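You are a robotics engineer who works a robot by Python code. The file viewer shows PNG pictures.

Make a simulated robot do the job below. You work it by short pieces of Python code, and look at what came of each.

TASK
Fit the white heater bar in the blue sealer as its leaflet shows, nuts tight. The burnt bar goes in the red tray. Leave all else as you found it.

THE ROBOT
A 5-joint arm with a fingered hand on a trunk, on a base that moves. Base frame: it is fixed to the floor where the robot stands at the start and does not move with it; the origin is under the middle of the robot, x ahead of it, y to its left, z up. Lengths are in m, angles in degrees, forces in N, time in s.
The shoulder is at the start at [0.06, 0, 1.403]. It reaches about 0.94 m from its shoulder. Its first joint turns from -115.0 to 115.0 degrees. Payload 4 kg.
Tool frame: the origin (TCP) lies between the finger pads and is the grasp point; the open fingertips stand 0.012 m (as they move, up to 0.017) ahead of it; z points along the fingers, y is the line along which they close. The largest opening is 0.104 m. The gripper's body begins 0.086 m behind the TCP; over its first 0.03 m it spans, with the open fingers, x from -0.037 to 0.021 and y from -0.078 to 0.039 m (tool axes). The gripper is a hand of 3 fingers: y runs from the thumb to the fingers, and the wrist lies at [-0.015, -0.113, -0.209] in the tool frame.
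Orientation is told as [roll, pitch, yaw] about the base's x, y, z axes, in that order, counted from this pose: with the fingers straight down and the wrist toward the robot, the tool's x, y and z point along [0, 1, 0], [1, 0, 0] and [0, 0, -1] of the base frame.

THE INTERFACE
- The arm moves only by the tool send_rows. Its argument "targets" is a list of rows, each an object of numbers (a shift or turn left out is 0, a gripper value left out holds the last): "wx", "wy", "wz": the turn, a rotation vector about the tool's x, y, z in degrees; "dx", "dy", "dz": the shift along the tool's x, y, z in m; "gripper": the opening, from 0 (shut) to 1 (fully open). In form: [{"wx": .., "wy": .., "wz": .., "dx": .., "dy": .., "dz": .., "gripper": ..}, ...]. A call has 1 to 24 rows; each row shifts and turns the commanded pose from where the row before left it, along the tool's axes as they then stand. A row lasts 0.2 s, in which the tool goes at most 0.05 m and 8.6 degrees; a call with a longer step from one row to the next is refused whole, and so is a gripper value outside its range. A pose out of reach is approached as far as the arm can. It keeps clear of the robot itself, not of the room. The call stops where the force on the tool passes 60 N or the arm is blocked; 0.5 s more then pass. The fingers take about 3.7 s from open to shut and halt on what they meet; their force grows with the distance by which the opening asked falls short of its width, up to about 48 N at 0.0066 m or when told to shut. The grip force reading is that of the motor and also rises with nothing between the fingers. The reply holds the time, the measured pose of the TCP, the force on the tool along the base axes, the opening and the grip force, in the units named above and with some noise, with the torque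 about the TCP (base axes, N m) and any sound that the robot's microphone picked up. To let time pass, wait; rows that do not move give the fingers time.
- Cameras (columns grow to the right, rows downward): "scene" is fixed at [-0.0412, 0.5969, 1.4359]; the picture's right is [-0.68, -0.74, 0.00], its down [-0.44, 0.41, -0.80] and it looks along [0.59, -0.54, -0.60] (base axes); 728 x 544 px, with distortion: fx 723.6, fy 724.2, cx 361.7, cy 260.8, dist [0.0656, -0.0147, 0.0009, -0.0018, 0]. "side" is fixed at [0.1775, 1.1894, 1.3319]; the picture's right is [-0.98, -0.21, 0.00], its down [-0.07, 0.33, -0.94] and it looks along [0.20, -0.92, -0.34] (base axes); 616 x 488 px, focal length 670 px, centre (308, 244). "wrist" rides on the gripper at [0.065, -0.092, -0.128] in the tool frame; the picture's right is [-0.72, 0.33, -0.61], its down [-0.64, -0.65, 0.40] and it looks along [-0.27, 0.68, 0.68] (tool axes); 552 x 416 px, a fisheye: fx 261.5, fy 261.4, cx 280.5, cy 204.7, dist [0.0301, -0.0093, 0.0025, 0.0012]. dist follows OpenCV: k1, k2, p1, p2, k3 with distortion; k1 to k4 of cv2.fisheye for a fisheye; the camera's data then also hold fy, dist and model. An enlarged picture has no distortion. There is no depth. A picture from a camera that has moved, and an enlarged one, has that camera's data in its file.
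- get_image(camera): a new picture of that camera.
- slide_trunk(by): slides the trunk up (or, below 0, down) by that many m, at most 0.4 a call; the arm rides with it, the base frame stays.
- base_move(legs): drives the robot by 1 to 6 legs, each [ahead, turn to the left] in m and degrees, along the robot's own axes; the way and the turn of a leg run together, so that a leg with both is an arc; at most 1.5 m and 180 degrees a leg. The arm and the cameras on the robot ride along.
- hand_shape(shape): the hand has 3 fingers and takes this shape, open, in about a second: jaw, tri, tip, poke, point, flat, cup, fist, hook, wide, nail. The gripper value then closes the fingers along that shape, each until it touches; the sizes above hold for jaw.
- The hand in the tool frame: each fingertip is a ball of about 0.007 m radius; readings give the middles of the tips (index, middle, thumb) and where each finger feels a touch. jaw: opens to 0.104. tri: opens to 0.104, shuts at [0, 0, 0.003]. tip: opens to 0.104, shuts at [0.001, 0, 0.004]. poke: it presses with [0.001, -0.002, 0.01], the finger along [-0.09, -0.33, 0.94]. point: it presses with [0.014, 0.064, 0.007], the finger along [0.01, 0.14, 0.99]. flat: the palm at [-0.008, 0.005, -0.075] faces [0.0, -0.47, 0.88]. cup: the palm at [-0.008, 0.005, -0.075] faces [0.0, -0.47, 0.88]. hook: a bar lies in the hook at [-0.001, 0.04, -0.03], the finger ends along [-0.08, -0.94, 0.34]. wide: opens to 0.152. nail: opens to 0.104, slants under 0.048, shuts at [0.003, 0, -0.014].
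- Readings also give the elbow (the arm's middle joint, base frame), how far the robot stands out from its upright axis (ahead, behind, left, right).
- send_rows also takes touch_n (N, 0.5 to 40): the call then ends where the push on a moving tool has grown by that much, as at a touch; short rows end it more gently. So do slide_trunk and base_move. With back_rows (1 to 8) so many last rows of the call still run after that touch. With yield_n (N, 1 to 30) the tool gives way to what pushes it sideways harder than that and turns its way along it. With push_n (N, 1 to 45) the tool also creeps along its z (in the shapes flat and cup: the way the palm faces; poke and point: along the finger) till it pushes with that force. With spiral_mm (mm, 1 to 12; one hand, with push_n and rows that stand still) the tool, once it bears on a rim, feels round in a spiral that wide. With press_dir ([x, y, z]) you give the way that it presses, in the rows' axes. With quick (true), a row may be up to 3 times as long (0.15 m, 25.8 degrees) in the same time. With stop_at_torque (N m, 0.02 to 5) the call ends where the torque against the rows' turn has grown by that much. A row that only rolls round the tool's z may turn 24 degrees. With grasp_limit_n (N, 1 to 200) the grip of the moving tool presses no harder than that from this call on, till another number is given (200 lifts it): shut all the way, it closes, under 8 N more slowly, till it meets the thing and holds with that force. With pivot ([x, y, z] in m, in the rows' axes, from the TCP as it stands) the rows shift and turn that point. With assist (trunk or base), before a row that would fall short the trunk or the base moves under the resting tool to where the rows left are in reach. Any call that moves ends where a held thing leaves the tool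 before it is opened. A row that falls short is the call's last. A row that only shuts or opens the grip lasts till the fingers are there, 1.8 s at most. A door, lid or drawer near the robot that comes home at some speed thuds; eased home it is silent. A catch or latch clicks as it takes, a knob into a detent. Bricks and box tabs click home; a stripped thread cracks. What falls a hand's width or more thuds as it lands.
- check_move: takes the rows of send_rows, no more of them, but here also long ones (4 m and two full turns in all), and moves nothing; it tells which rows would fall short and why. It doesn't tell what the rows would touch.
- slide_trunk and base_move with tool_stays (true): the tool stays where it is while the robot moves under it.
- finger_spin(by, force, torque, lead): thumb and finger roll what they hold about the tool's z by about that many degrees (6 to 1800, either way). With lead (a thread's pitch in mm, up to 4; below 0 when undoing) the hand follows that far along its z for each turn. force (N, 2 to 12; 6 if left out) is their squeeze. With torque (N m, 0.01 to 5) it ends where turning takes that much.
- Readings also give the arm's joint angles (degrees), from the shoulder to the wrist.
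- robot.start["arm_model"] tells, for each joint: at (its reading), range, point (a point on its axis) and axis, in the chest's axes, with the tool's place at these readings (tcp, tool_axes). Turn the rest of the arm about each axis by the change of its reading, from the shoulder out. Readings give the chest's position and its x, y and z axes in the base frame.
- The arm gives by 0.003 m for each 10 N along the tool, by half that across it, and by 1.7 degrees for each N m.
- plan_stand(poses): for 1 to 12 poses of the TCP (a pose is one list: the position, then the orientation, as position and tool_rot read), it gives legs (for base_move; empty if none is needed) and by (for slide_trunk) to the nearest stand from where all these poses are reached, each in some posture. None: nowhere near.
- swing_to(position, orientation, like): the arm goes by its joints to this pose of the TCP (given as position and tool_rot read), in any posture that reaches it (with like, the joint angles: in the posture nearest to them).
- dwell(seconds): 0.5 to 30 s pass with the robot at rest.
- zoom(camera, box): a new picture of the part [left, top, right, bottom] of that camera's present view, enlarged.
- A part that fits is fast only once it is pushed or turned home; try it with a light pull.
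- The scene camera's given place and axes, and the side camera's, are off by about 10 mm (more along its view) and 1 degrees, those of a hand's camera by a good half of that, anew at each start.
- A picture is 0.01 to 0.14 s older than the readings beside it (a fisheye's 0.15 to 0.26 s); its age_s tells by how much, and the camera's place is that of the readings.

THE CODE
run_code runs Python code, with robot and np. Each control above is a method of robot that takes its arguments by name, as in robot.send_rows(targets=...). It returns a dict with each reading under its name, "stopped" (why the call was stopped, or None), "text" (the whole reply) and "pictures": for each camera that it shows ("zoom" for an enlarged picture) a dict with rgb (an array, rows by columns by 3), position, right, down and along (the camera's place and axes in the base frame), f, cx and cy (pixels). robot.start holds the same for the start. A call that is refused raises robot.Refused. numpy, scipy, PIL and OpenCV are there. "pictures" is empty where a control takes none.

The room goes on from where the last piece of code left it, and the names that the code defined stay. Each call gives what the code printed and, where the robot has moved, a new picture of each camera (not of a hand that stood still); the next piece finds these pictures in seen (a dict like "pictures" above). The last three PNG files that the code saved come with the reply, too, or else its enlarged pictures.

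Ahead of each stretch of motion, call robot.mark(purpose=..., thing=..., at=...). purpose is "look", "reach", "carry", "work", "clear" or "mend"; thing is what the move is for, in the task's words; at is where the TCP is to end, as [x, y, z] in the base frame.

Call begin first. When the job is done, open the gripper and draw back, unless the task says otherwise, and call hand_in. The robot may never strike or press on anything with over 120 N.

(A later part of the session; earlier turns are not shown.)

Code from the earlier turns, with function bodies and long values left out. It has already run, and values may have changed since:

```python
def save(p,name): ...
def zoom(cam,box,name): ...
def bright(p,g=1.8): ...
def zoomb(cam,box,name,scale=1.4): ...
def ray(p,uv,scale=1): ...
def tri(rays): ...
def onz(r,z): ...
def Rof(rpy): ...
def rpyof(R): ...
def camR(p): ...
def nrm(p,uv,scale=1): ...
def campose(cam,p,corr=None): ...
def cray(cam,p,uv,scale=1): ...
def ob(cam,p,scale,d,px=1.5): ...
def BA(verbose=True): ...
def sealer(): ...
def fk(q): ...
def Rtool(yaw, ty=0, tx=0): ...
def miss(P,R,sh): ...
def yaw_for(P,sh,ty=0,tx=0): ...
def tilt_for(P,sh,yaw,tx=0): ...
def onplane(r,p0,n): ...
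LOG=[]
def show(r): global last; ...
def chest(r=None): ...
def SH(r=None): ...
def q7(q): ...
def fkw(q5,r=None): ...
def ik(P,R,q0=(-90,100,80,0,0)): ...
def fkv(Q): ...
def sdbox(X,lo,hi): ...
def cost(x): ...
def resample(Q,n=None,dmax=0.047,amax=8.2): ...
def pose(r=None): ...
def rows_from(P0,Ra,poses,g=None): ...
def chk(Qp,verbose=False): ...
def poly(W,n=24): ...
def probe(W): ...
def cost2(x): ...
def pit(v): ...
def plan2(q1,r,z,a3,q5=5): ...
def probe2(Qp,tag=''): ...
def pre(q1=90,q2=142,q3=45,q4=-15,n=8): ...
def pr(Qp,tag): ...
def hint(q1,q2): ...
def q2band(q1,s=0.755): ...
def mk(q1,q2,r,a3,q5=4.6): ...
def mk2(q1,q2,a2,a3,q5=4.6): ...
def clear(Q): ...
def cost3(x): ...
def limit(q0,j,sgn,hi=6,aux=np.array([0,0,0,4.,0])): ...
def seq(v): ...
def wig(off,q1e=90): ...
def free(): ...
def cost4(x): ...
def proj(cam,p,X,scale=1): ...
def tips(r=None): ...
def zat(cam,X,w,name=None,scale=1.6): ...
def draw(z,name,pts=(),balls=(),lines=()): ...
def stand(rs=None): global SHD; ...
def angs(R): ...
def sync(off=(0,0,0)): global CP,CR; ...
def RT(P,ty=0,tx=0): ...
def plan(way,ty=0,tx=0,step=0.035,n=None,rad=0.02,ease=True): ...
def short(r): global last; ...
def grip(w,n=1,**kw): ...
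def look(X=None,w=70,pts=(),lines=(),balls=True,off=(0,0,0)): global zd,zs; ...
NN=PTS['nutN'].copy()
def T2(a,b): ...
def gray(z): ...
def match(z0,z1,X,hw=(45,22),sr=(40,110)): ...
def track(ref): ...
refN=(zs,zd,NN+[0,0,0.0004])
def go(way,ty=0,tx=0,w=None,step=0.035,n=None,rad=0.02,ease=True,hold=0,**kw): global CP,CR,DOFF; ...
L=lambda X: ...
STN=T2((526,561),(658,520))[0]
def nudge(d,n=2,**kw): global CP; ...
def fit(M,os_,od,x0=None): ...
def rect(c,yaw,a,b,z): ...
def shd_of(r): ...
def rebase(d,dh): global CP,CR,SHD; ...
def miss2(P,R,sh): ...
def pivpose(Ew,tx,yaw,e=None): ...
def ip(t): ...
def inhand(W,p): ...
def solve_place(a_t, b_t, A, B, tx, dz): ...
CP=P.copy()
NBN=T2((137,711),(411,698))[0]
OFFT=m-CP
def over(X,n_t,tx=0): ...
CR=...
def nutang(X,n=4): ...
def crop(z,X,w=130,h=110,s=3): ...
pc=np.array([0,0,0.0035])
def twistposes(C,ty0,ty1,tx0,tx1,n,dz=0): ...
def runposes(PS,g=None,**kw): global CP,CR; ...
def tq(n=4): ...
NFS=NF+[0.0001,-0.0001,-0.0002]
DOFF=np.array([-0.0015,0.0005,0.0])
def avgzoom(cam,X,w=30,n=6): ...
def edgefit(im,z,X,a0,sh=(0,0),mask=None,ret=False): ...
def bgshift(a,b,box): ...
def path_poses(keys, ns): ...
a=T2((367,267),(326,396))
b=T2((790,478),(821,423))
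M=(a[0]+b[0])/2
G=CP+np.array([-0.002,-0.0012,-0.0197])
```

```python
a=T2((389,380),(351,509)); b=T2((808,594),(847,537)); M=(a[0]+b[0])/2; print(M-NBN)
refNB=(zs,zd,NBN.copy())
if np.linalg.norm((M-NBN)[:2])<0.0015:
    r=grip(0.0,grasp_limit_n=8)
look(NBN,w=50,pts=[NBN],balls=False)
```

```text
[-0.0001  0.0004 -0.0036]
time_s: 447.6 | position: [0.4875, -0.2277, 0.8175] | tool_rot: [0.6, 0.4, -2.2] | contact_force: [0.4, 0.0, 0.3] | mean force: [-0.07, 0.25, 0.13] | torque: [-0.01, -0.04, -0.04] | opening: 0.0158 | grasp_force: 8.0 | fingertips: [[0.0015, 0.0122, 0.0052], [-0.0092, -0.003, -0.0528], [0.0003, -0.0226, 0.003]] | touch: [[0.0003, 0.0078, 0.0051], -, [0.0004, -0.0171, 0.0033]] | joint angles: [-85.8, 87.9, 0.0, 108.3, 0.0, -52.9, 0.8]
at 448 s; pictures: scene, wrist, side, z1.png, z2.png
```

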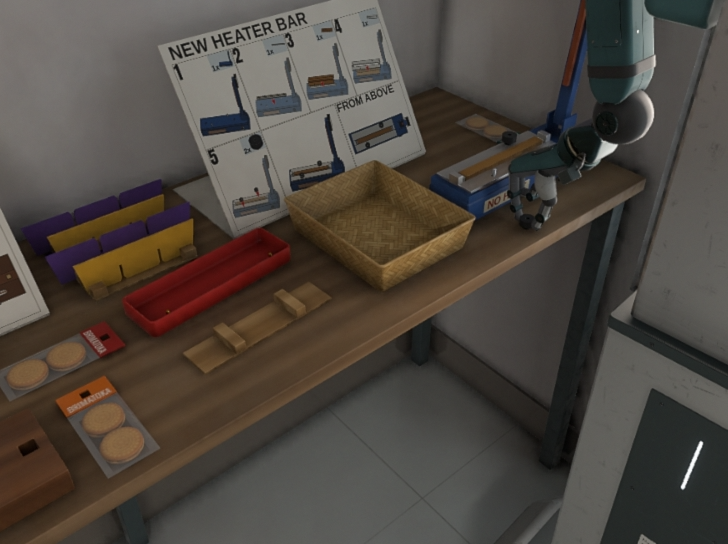

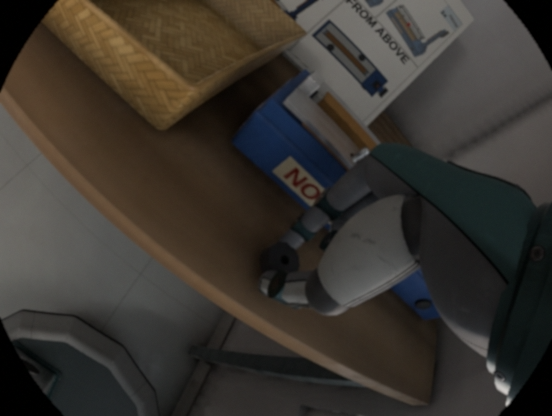

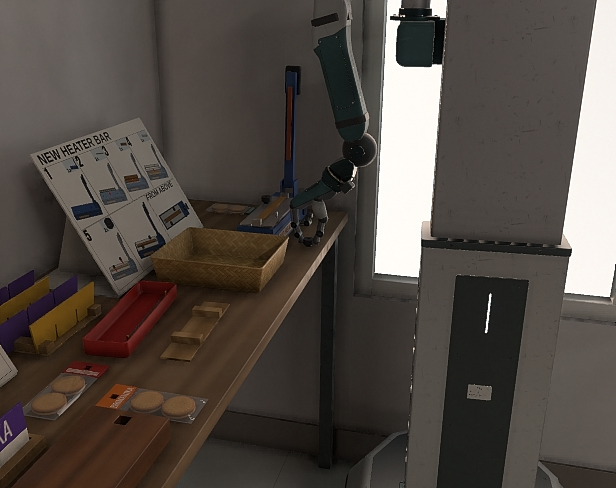

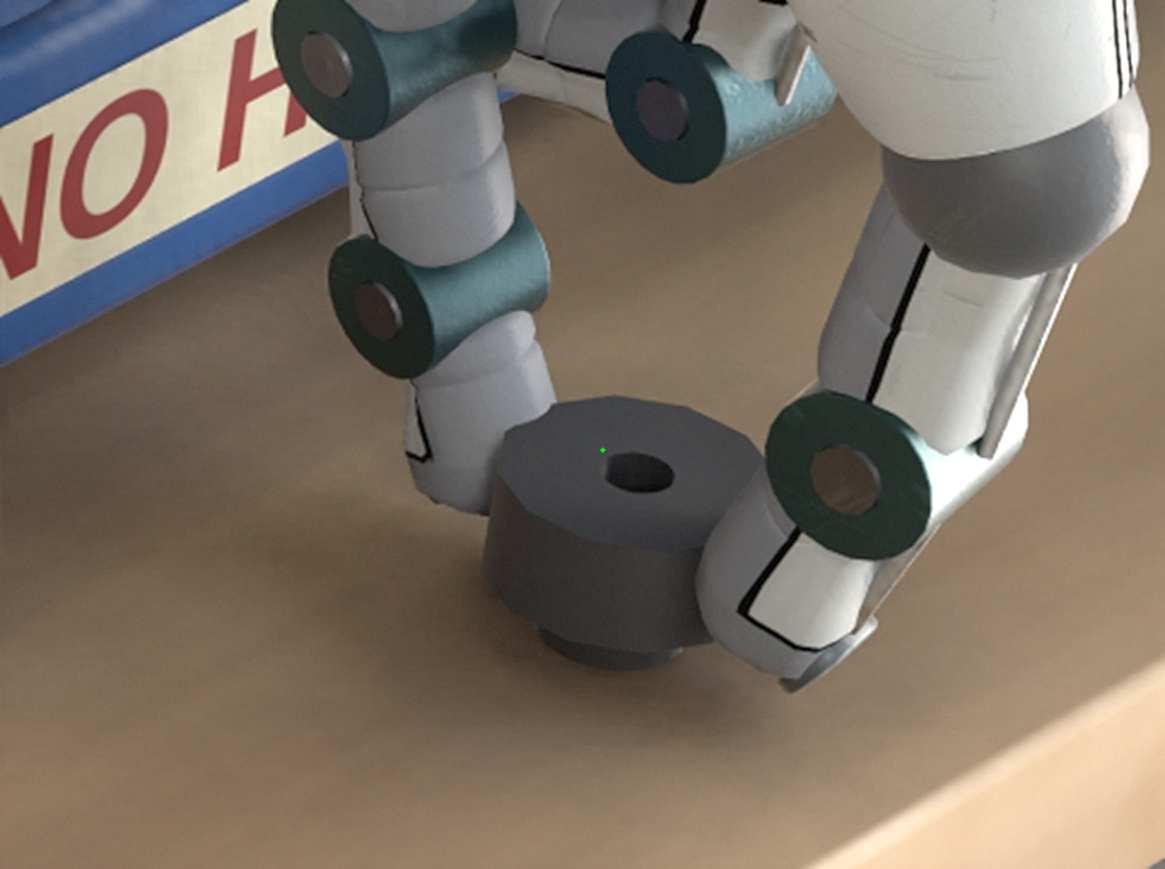

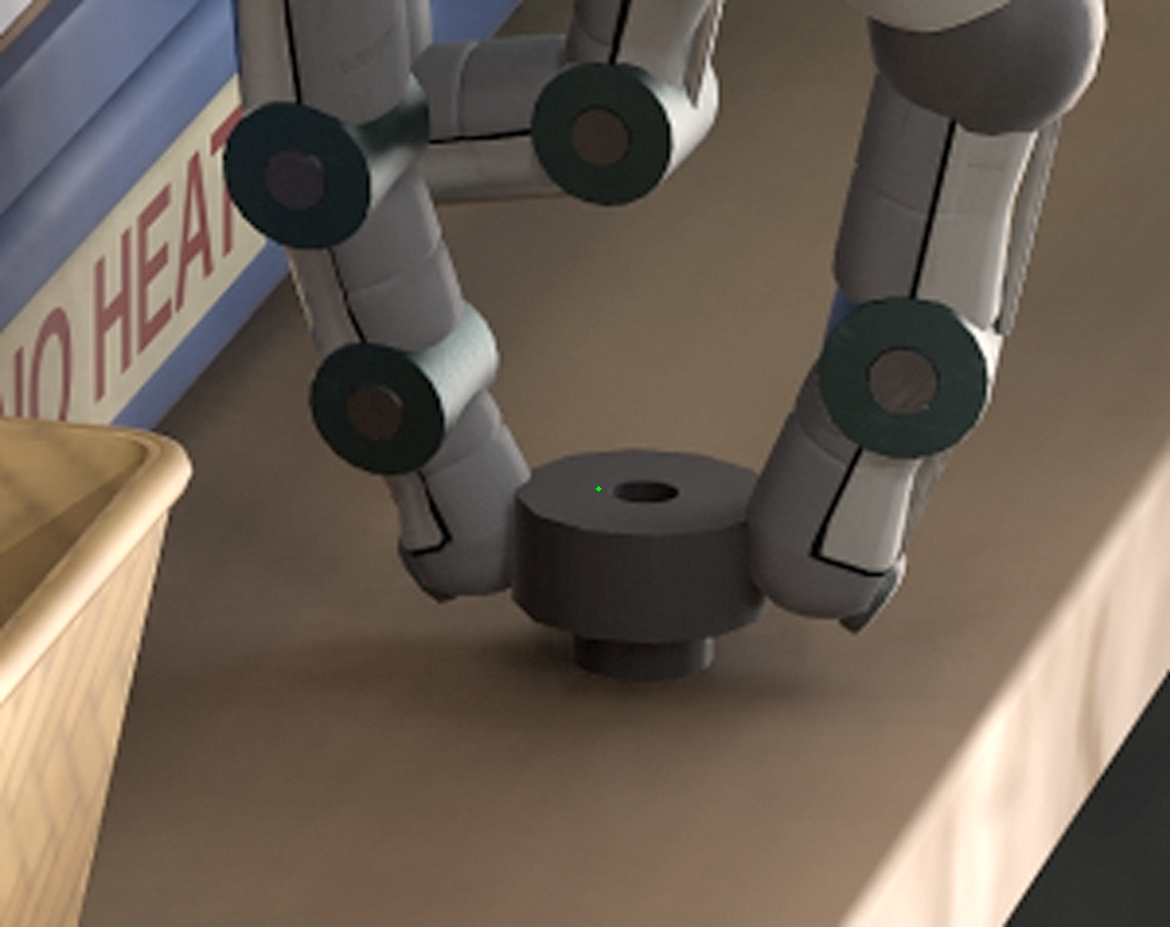

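```python
NT=T2((639,472),(646,491)); print(NT); NT=NT[0]
n_t=CR.T@(NT-CP); print(n_t)
for l in LOG[-36:-14]:
    print(l['time_s'],l['position'],l['tool_rot'],l['contact_force'],l['grasp_force'],l['opening'],l['fingertips'][0],l['fingertips'][2], [s for s in l['text'].split('\n') if 'roll' in s])
```

```text
(array([ 0.4828, -0.2256,  0.8169]), np.float64(2.1056678755650995e-05))
[ 0.0047 -0.0036  0.0012]
323.1 [0.5848, -0.2788, 0.8735] [-5.1, 3.9, 1.1] [-0.5, 1.0, -2.6] 34.9 0.0096 [0.0035, 0.0131, -0.0136] [0.0026, -0.0143, -0.0137] []
324.6 [0.5845, -0.2782, 0.8615] [-5.1, 3.9, 1.1] [0.1, -2.6, 0.1] 35.1 0.0099 [0.0035, 0.0131, -0.0136] [0.0026, -0.0143, -0.0137] []
325.0 [0.5845, -0.2781, 0.8613] [-5.1, 3.9, 1.1] [-1.0, -2.7, 4.1] 35.2 0.01 [0.0035, 0.0131, -0.0136] [0.0026, -0.0143, -0.0137] []
326.7 [0.5847, -0.2778, 0.8613] [-5.1, 3.9, 1.1] [0.9, 0.2, 0.8] 0.1 0.0277 [0.0019, 0.0206, -0.0142] [0.0017, -0.0213, -0.0145] []
328.8 [0.482, -0.2922, 0.8919] [0.0, -0.5, -10.9] [0.5, -0.9, -0.8] 0.1 0.04 [0.0005, 0.0272, -0.014] [0.0015, -0.028, -0.0153] []
329.7 [0.4822, -0.2924, 0.8919] [0.0, -0.4, -10.8] [1.0, 0.1, -0.7] 0.1 0.09 [0.0002, 0.0574, 0.0019] [0.001, -0.0577, 0.0018] []
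333.0 [0.4827, -0.2926, 0.878] [-0.1, -0.4, -10.9] [-0.1, 0.0, 0.8] 0.1 0.0322 [-0.0001, 0.0234, 0.0041] [-0.0002, -0.0258, 0.0026] []
334.3 [0.4813, -0.2918, 0.827] [-0.1, -0.4, -10.9] [0.4, -0.1, -0.4] 0.1 0.0322 [-0.0001, 0.0234, 0.0041] [-0.0002, -0.0258, 0.0026] []
335.2 [0.4838, -0.2923, 0.8166] [-0.1, -0.4, -10.9] [0.1, -0.4, 0.3] 0.0 0.0322 [-0.0001, 0.0234, 0.0041] [-0.0002, -0.0258, 0.0026] []
336.5 [0.4838, -0.2923, 0.8169] [-0.1, -0.4, -10.9] [-0.1, 0.6, 0.5] 7.8 0.0204 [-0.0004, 0.0166, 0.0035] [0.0005, -0.0179, 0.0034] []
339.3 [0.6085, -0.3298, 0.8968] [0.0, -0.2, -12.4] [-0.7, 0.0, -0.4] 8.2 0.02 [-0.0004, 0.0166, 0.0035] [0.0005, -0.0179, 0.0034] []
340.9 [0.6077, -0.3283, 0.884] [0.0, -0.3, -12.3] [1.1, 0.7, -0.8] 7.7 0.0202 [-0.0004, 0.0166, 0.0035] [0.0005, -0.0179, 0.0034] []
361.4 [0.6075, -0.3287, 0.8843] [0.0, -0.3, -12.4] [0.7, -0.1, -0.3] 0.0 0.0286 [0.006, 0.021, 0.0039] [-0.0055, -0.0203, 0.0027] ['fingers rolled: 358.0']
362.0 [0.6079, -0.3287, 0.8839] [0.0, -0.3, -12.4] [0.8, 0.3, 1.9] 0.2 0.0304 [-0.0002, 0.0222, 0.0042] [0.0, -0.0233, 0.0023] []
386.6 [0.6078, -0.3287, 0.884] [0.0, -0.3, -12.4] [0.5, -0.1, 1.3] 0.1 0.0278 [0.0071, 0.0205, 0.0039] [-0.0068, -0.0197, 0.0028] ['fingers rolled: 421.0']
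395.9 [0.6078, -0.3287, 0.8838] [0.0, -0.3, -12.4] [-0.4, 0.5, 0.8] 0.1 0.0294 [0.0051, 0.0206, 0.0046] [-0.0058, -0.0205, 0.0042] ['fingers rolled: 47.0']
405.0 [0.6077, -0.3286, 0.884] [0.0, -0.3, -12.4] [0.3, -0.3, 1.1] 0.1 0.0254 [0.0087, 0.0211, 0.0042] [-0.01, -0.0194, 0.0027] ['fingers rolled: 23.0']
406.1 [0.6093, -0.3303, 0.8817] [-7.0, 2.4, -1.7] [-0.4, 0.2, 0.2] 0.2 0.0315 [0.0009, 0.022, 0.0041] [0.0003, -0.0236, 0.0035] []
407.4 [0.6084, -0.3315, 0.882] [-6.9, 2.3, -2.1] [0.2, -0.6, 0.1] 25.1 0.0207 [0.0019, 0.0164, 0.0041] [0.0017, -0.0168, 0.0016] []
409.9 [0.6083, -0.33, 0.8813] [7.0, 2.2, -22.9] [1.2, -2.6, 0.7] 24.7 0.02 [0.0033, 0.0167, 0.0041] [-0.002, -0.0173, 0.0017] []
413.5 [0.6081, -0.3301, 0.8812] [14.0, 2.2, -32.6] [2.0, 0.2, 2.1] 25.1 0.0184 [0.0009, 0.0168, 0.0043] [0.002, -0.0172, 0.0023] []
416.1 [0.6084, -0.3303, 0.8812] [14.1, 2.6, -32.9] [-0.1, 0.3, 1.9] 0.0 0.0346 [0.0006, 0.0229, 0.0043] [-0.0002, -0.0263, 0.0025] []
at 448 s; pictures: none, as the robot has not moved
```

```python
H=over(STN+[0,0,0.0215],n_t); print(H)
robot.mark(purpose='carry',thing='near black thumb nut',at=[float(H[0]),float(H[1]),float(H[2]-0.014)])
r=go([np.r_[CP[:2],0.908],np.r_[H[:2],0.910],H],n=13,rad=0.025)
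X=STN+[0,0,0.0215]
look(STN+[0,0,0.012],w=50,pts=[X,STN],balls=False)
```

```text
[ 0.5613 -0.2301  0.8981]
time_s: 450.7 | position: [0.5621, -0.2292, 0.8974] | tool_rot: [0.1, 0.0, -1.6] | contact_force: [0.6, 0.2, 1.2] | torque: [-0.01, 0.03, -0.01] | opening: 0.0167 | grasp_force: 7.9 | fingertips: [[0.0015, 0.0122, 0.0052], [-0.0086, -0.0019, -0.0595], [0.0004, -0.0232, 0.0021]] | touch: [[-0.0002, 0.008, 0.0052], -, [0.0006, -0.0171, 0.0024]] | joint angles: [-86.0, 73.7, 0.0, 109.7, 0.0, -40.3, 0.4]
  read-cmd [ 0.8  0.9 -0.7] [-0.11 -0.1   0.  ]
at 451 s; pictures: scene, wrist, side, z1.png, z2.png
```

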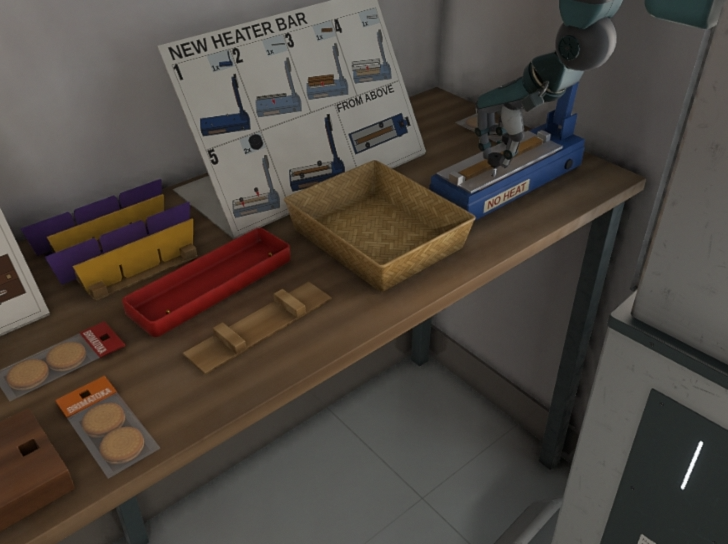

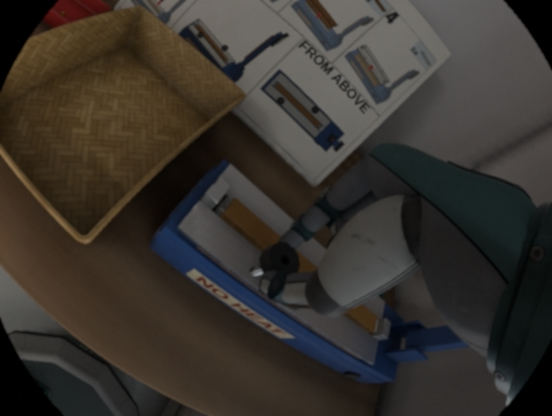

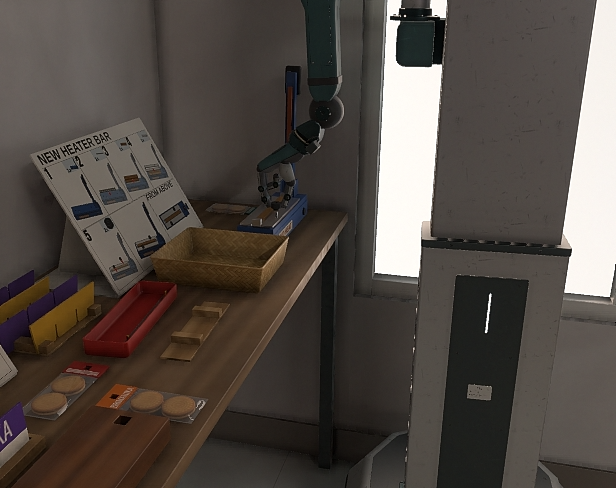

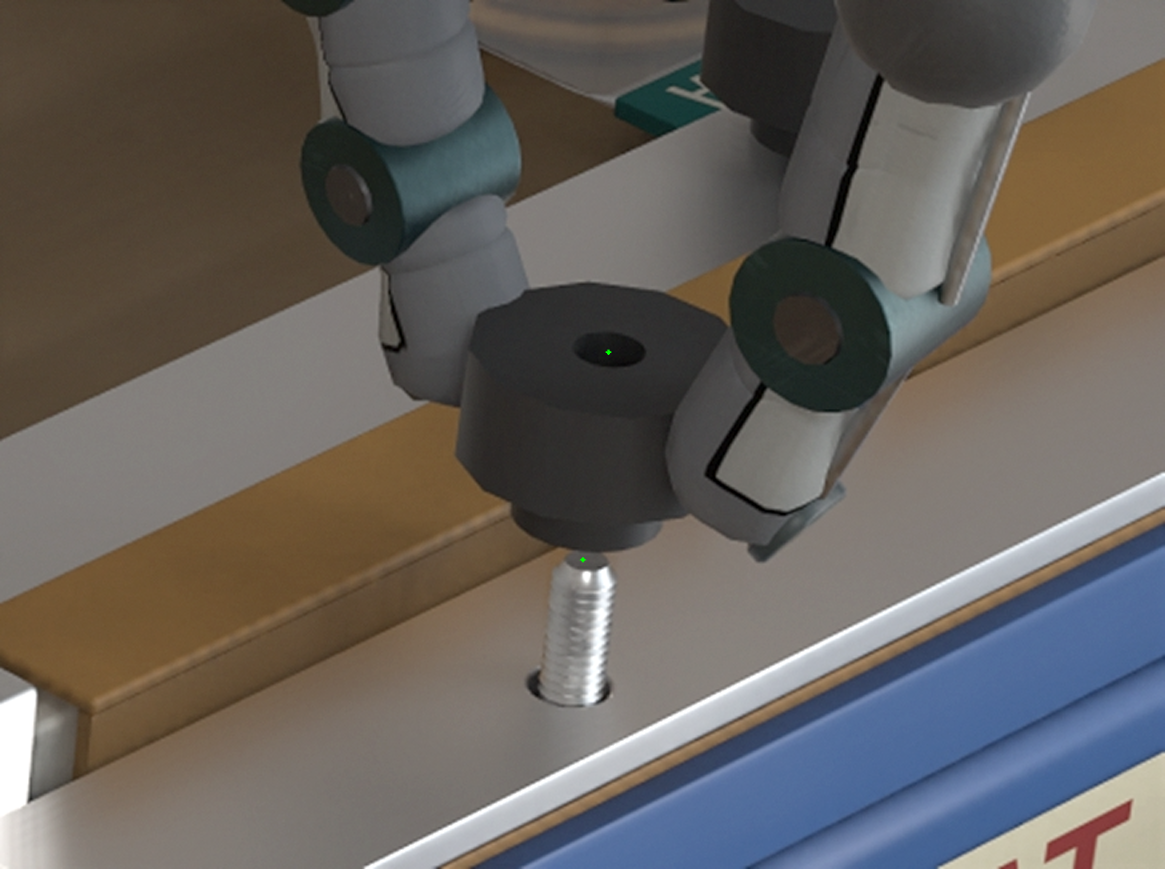

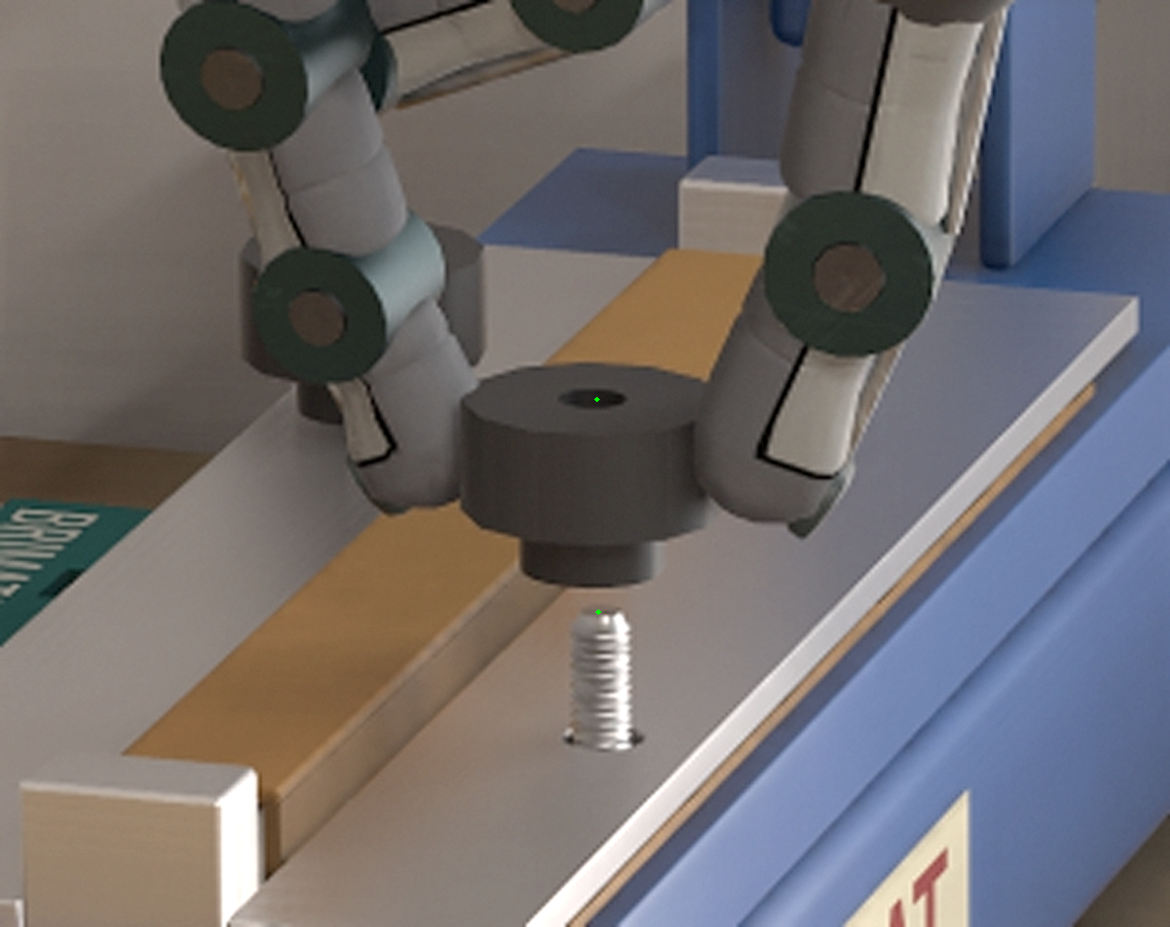

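```python
t=T2((609,349),(592,398)); b=T2((585,517),(591,567)); s=T2((584,561),(600,612)); s0=T2((570,688),(603,737))
print(t,b,s,s0,sep='\n'); print(t[0]-s[0],b[0]-s[0])
```

```text
(array([ 0.5587, -0.2265,  0.8965]), np.float64(5.56294676577561e-05))
(array([ 0.5586, -0.2259,  0.8795]), np.float64(0.00017023311639972603))
(array([ 0.5577, -0.2254,  0.8753]), np.float64(7.5259666033843375e-06))
(array([ 0.5572, -0.2248,  0.8626]), np.float64(0.0002222821180371847))
[ 0.0009 -0.0011  0.0212] [ 0.0009 -0.0004  0.0042]
at 451 s; pictures: none, as the robot has not moved
```

```python
H1=CP+np.array([-0.0008,0.0007,-0.0035]); H2=H1+[0,0,-0.0102]
robot.mark(purpose='carry',thing='near black thumb nut',at=[float(v) for v in H2])
r=go([H1,H2],n=8,rad=0.002,touch_n=2.5)
look(NN,w=50,pts=[NN],balls=False); print(track(refN), tips())
```

```text
time_s: 453.1 | position: [0.5615, -0.2279, 0.8833] | tool_rot: [0.2, 0.0, -1.6] | contact_force: [-0.8, -2.7, -1.4] | torque: [-0.02, -0.01, 0.01] | opening: 0.0156 | grasp_force: 8.1 | fingertips: [[0.0005, 0.0129, 0.0052], [-0.0086, -0.0019, -0.0595], [0.0013, -0.0228, 0.0028]] | touch: [[-0.0007, 0.0076, 0.0055], -, [0.0021, -0.0163, 0.0027]] | joint angles: [-86.0, 75.9, 0.0, 108.0, 0.0, -40.8, 0.4] | stopped in row 8: the force on the tool changed by as much as was asked; the commanded pose now lies on the row's line, as far along as the tool got
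  (synced) stopped in row 8: the force on the tool changed by as much as was asked; the commanded pose now lies on the row's line, as far along as the tool got [ 0.5607 -0.2288  0.884 ]
(array([ 0.558 , -0.2263,  0.8826]), np.float64(0.02), 0.99) [[ 0.5744 -0.2277  0.8781]
 [ 0.5594 -0.2367  0.9428]
 [ 0.5387 -0.226   0.8805]]
at 453 s; pictures: scene, wrist, side, z1.png, z2.png
```

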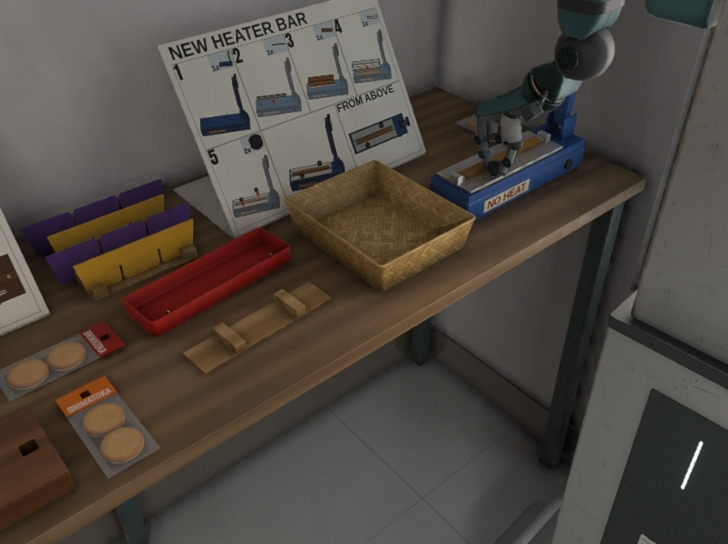

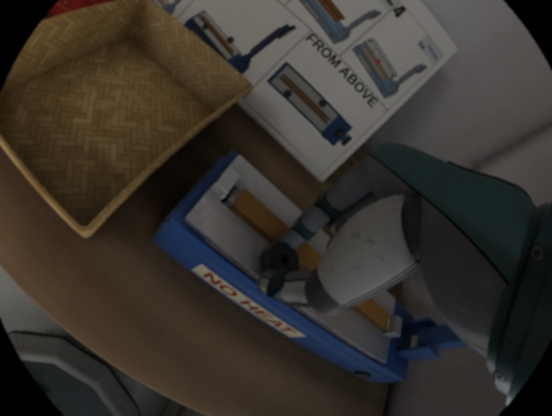

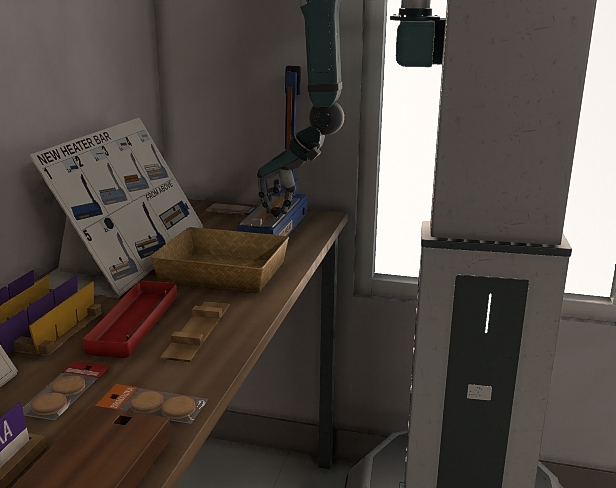

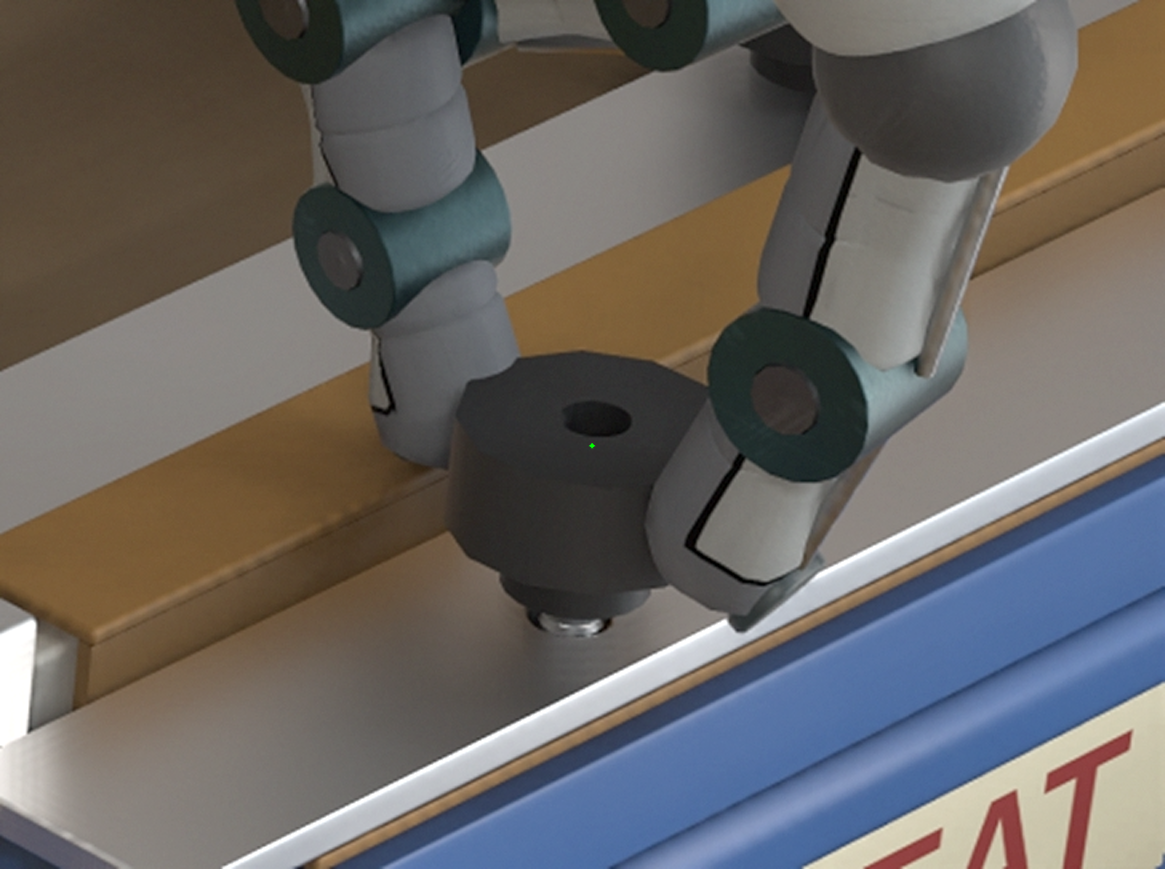

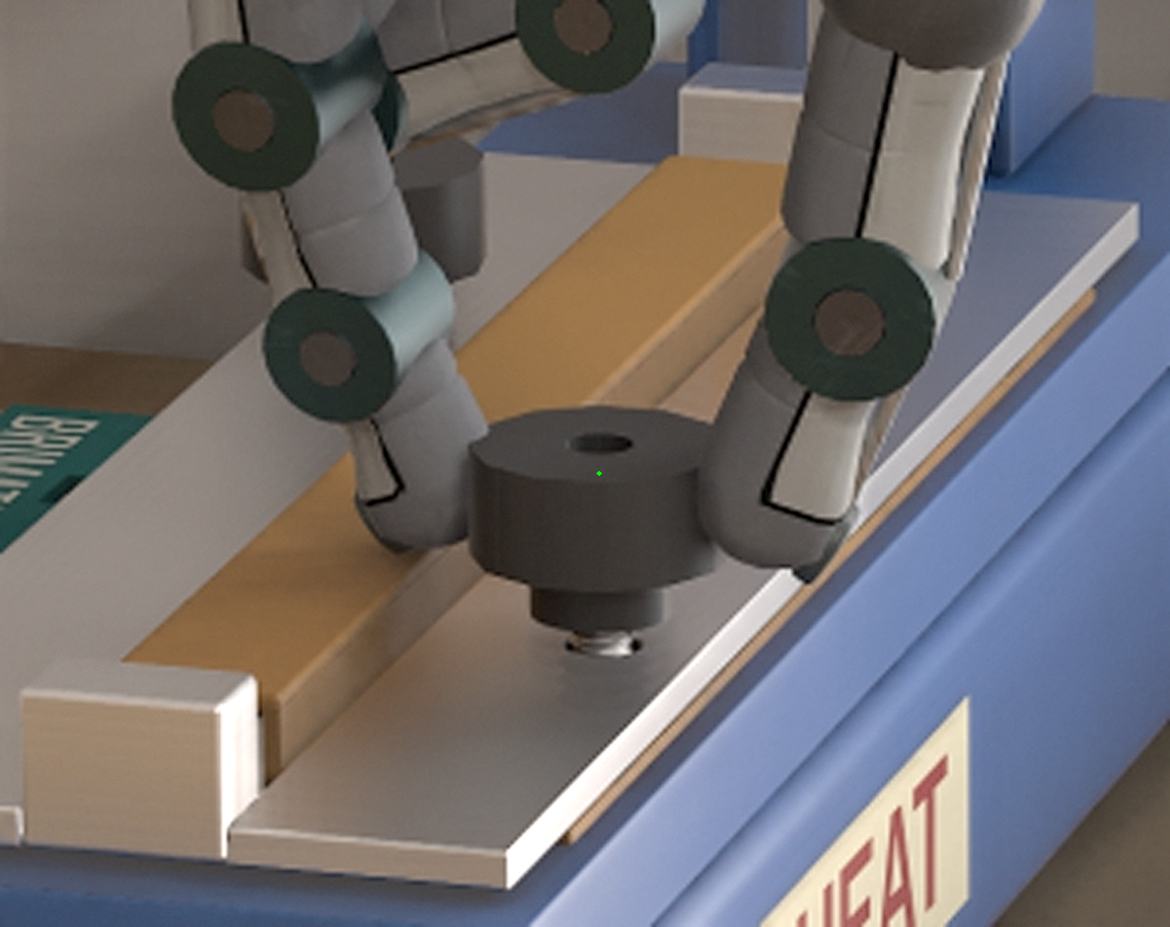

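```python
CP[:2]=H2[:2]; CP[2]=H2[2]; CR=RT(CP,0,0)
C=CP+CR@pc+np.array([-0.0042,0,-0.0012])
PS=path_poses([(C,0,3)],[3])
robot.mark(purpose='work',thing='near black thumb nut',at=[float(v) for v in PS[-1][0]])
r=runposes([(CP,CR)]+PS,g=0.032)
look(NN,w=50,pts=[NN],off=(0.0012,0.0015,-0.001)); print(track(refN), tips())
```

```text
time_s: 454.9 | position: [0.5569, -0.2278, 0.8837] | tool_rot: [0.4, -2.9, -1.7] | contact_force: [0.3, -0.8, -0.8] | torque: [-0.01, 0.0, 0.0] | opening: 0.0326 | grasp_force: 0.1 | fingertips: [[-0.0002, 0.0232, 0.004], [-0.0087, -0.0036, -0.0466], [-0.0002, -0.0245, 0.0027]] | joint angles: [-86.0, 77.0, 0.0, 109.6, 0.0, -46.6, 0.5]
(array([ 0.558 , -0.2262,  0.8827]), np.float64(0.03), 0.98) [[ 0.5803 -0.2287  0.8809]
 [ 0.5507 -0.2366  0.93  ]
 [ 0.5326 -0.2273  0.8798]]
at 455 s; pictures: scene, wrist, side, z1.png, z2.png
```

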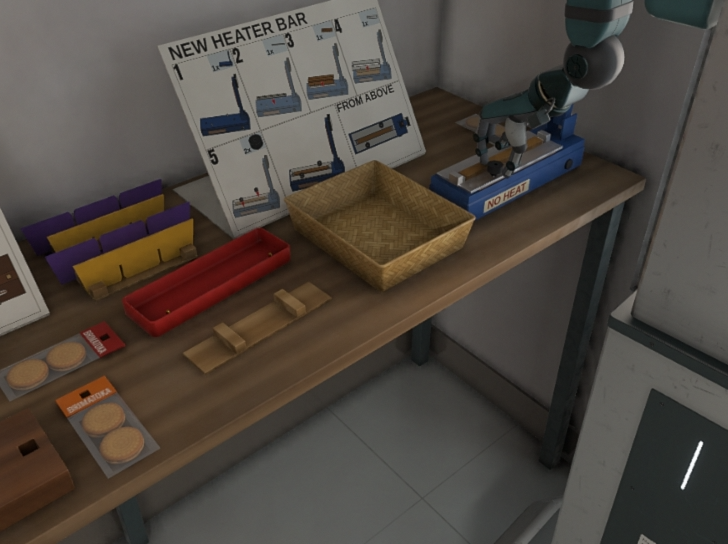

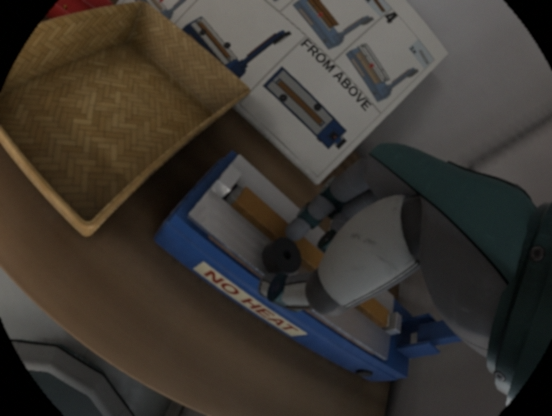

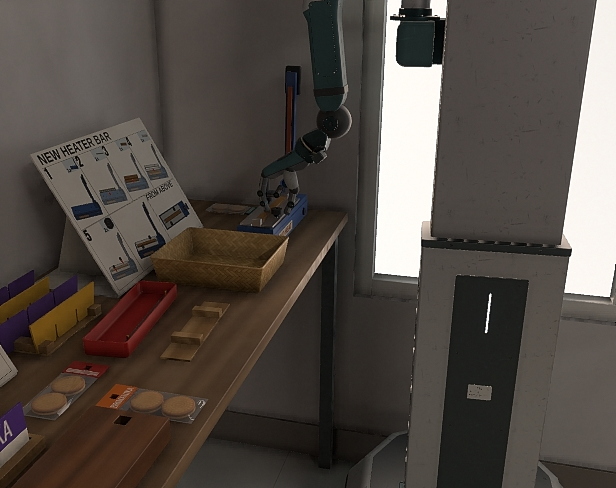

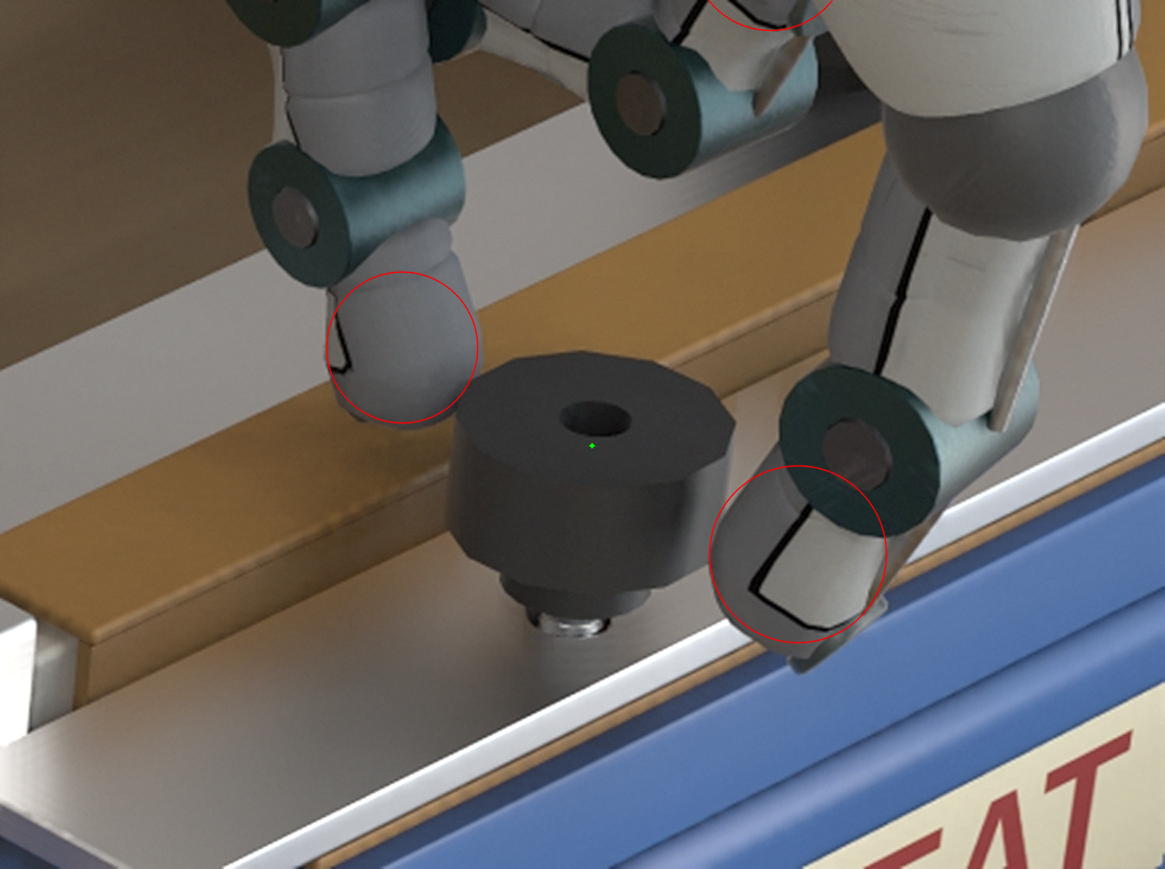

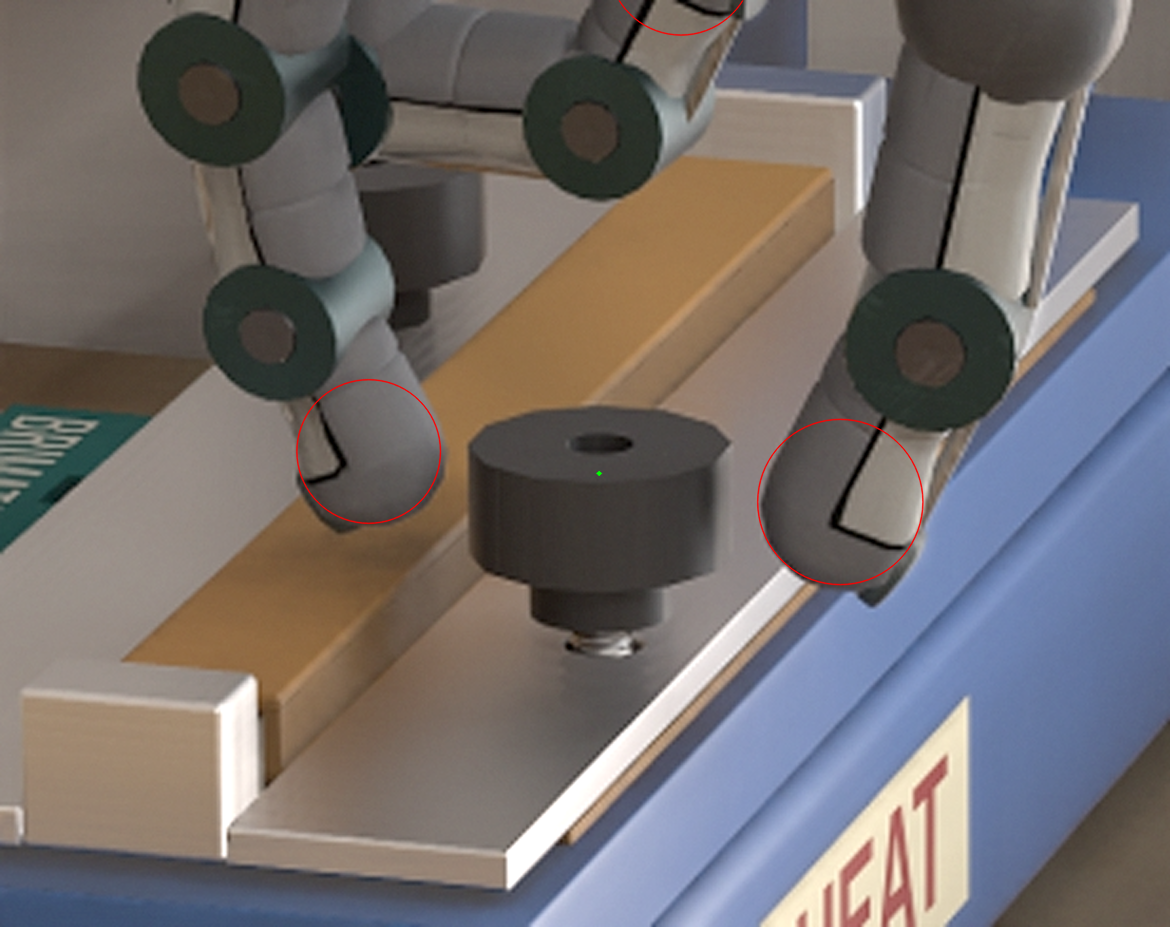

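```python
DOFF=pose()[0]-CP; print(DOFF)
r=short(robot.finger_spin(by=780,force=6,lead=0.8))
look(NN,w=50,pts=[NN],balls=False); print(track(refN), tips())
```

```text
[0.0008 0.0016 0.0005]
time_s: 499.1 | position: [0.5576, -0.2284, 0.8807] | tool_rot: [0.4, -2.9, -1.7] | contact_force: [-0.4, -0.3, 0.7] | mean force: [0.27, -0.08, -0.09] | torque: [-0.01, -0.01, -0.03] | opening: 0.0274 | grasp_force: 0.0 | fingertips: [[0.0066, 0.0202, 0.0043], [-0.0086, -0.0039, -0.0514], [-0.0066, -0.0213, 0.004]] | touch: [[0.0117, 0.0217, 0.0118], -, -] | joint angles: [-86.1, 77.4, 0.0, 109.1, 0.0, -46.5, 0.5] | fingers rolled: 779.0 | strokes: 21
(array([ 0.558 , -0.2263,  0.8795]), np.float64(0.02), 0.99) [[ 0.5782 -0.2224  0.8775]
 [ 0.5508 -0.2372  0.9318]
 [ 0.5363 -0.2343  0.8756]]
at 499 s; pictures: scene, wrist, side, z1.png, z2.png
```

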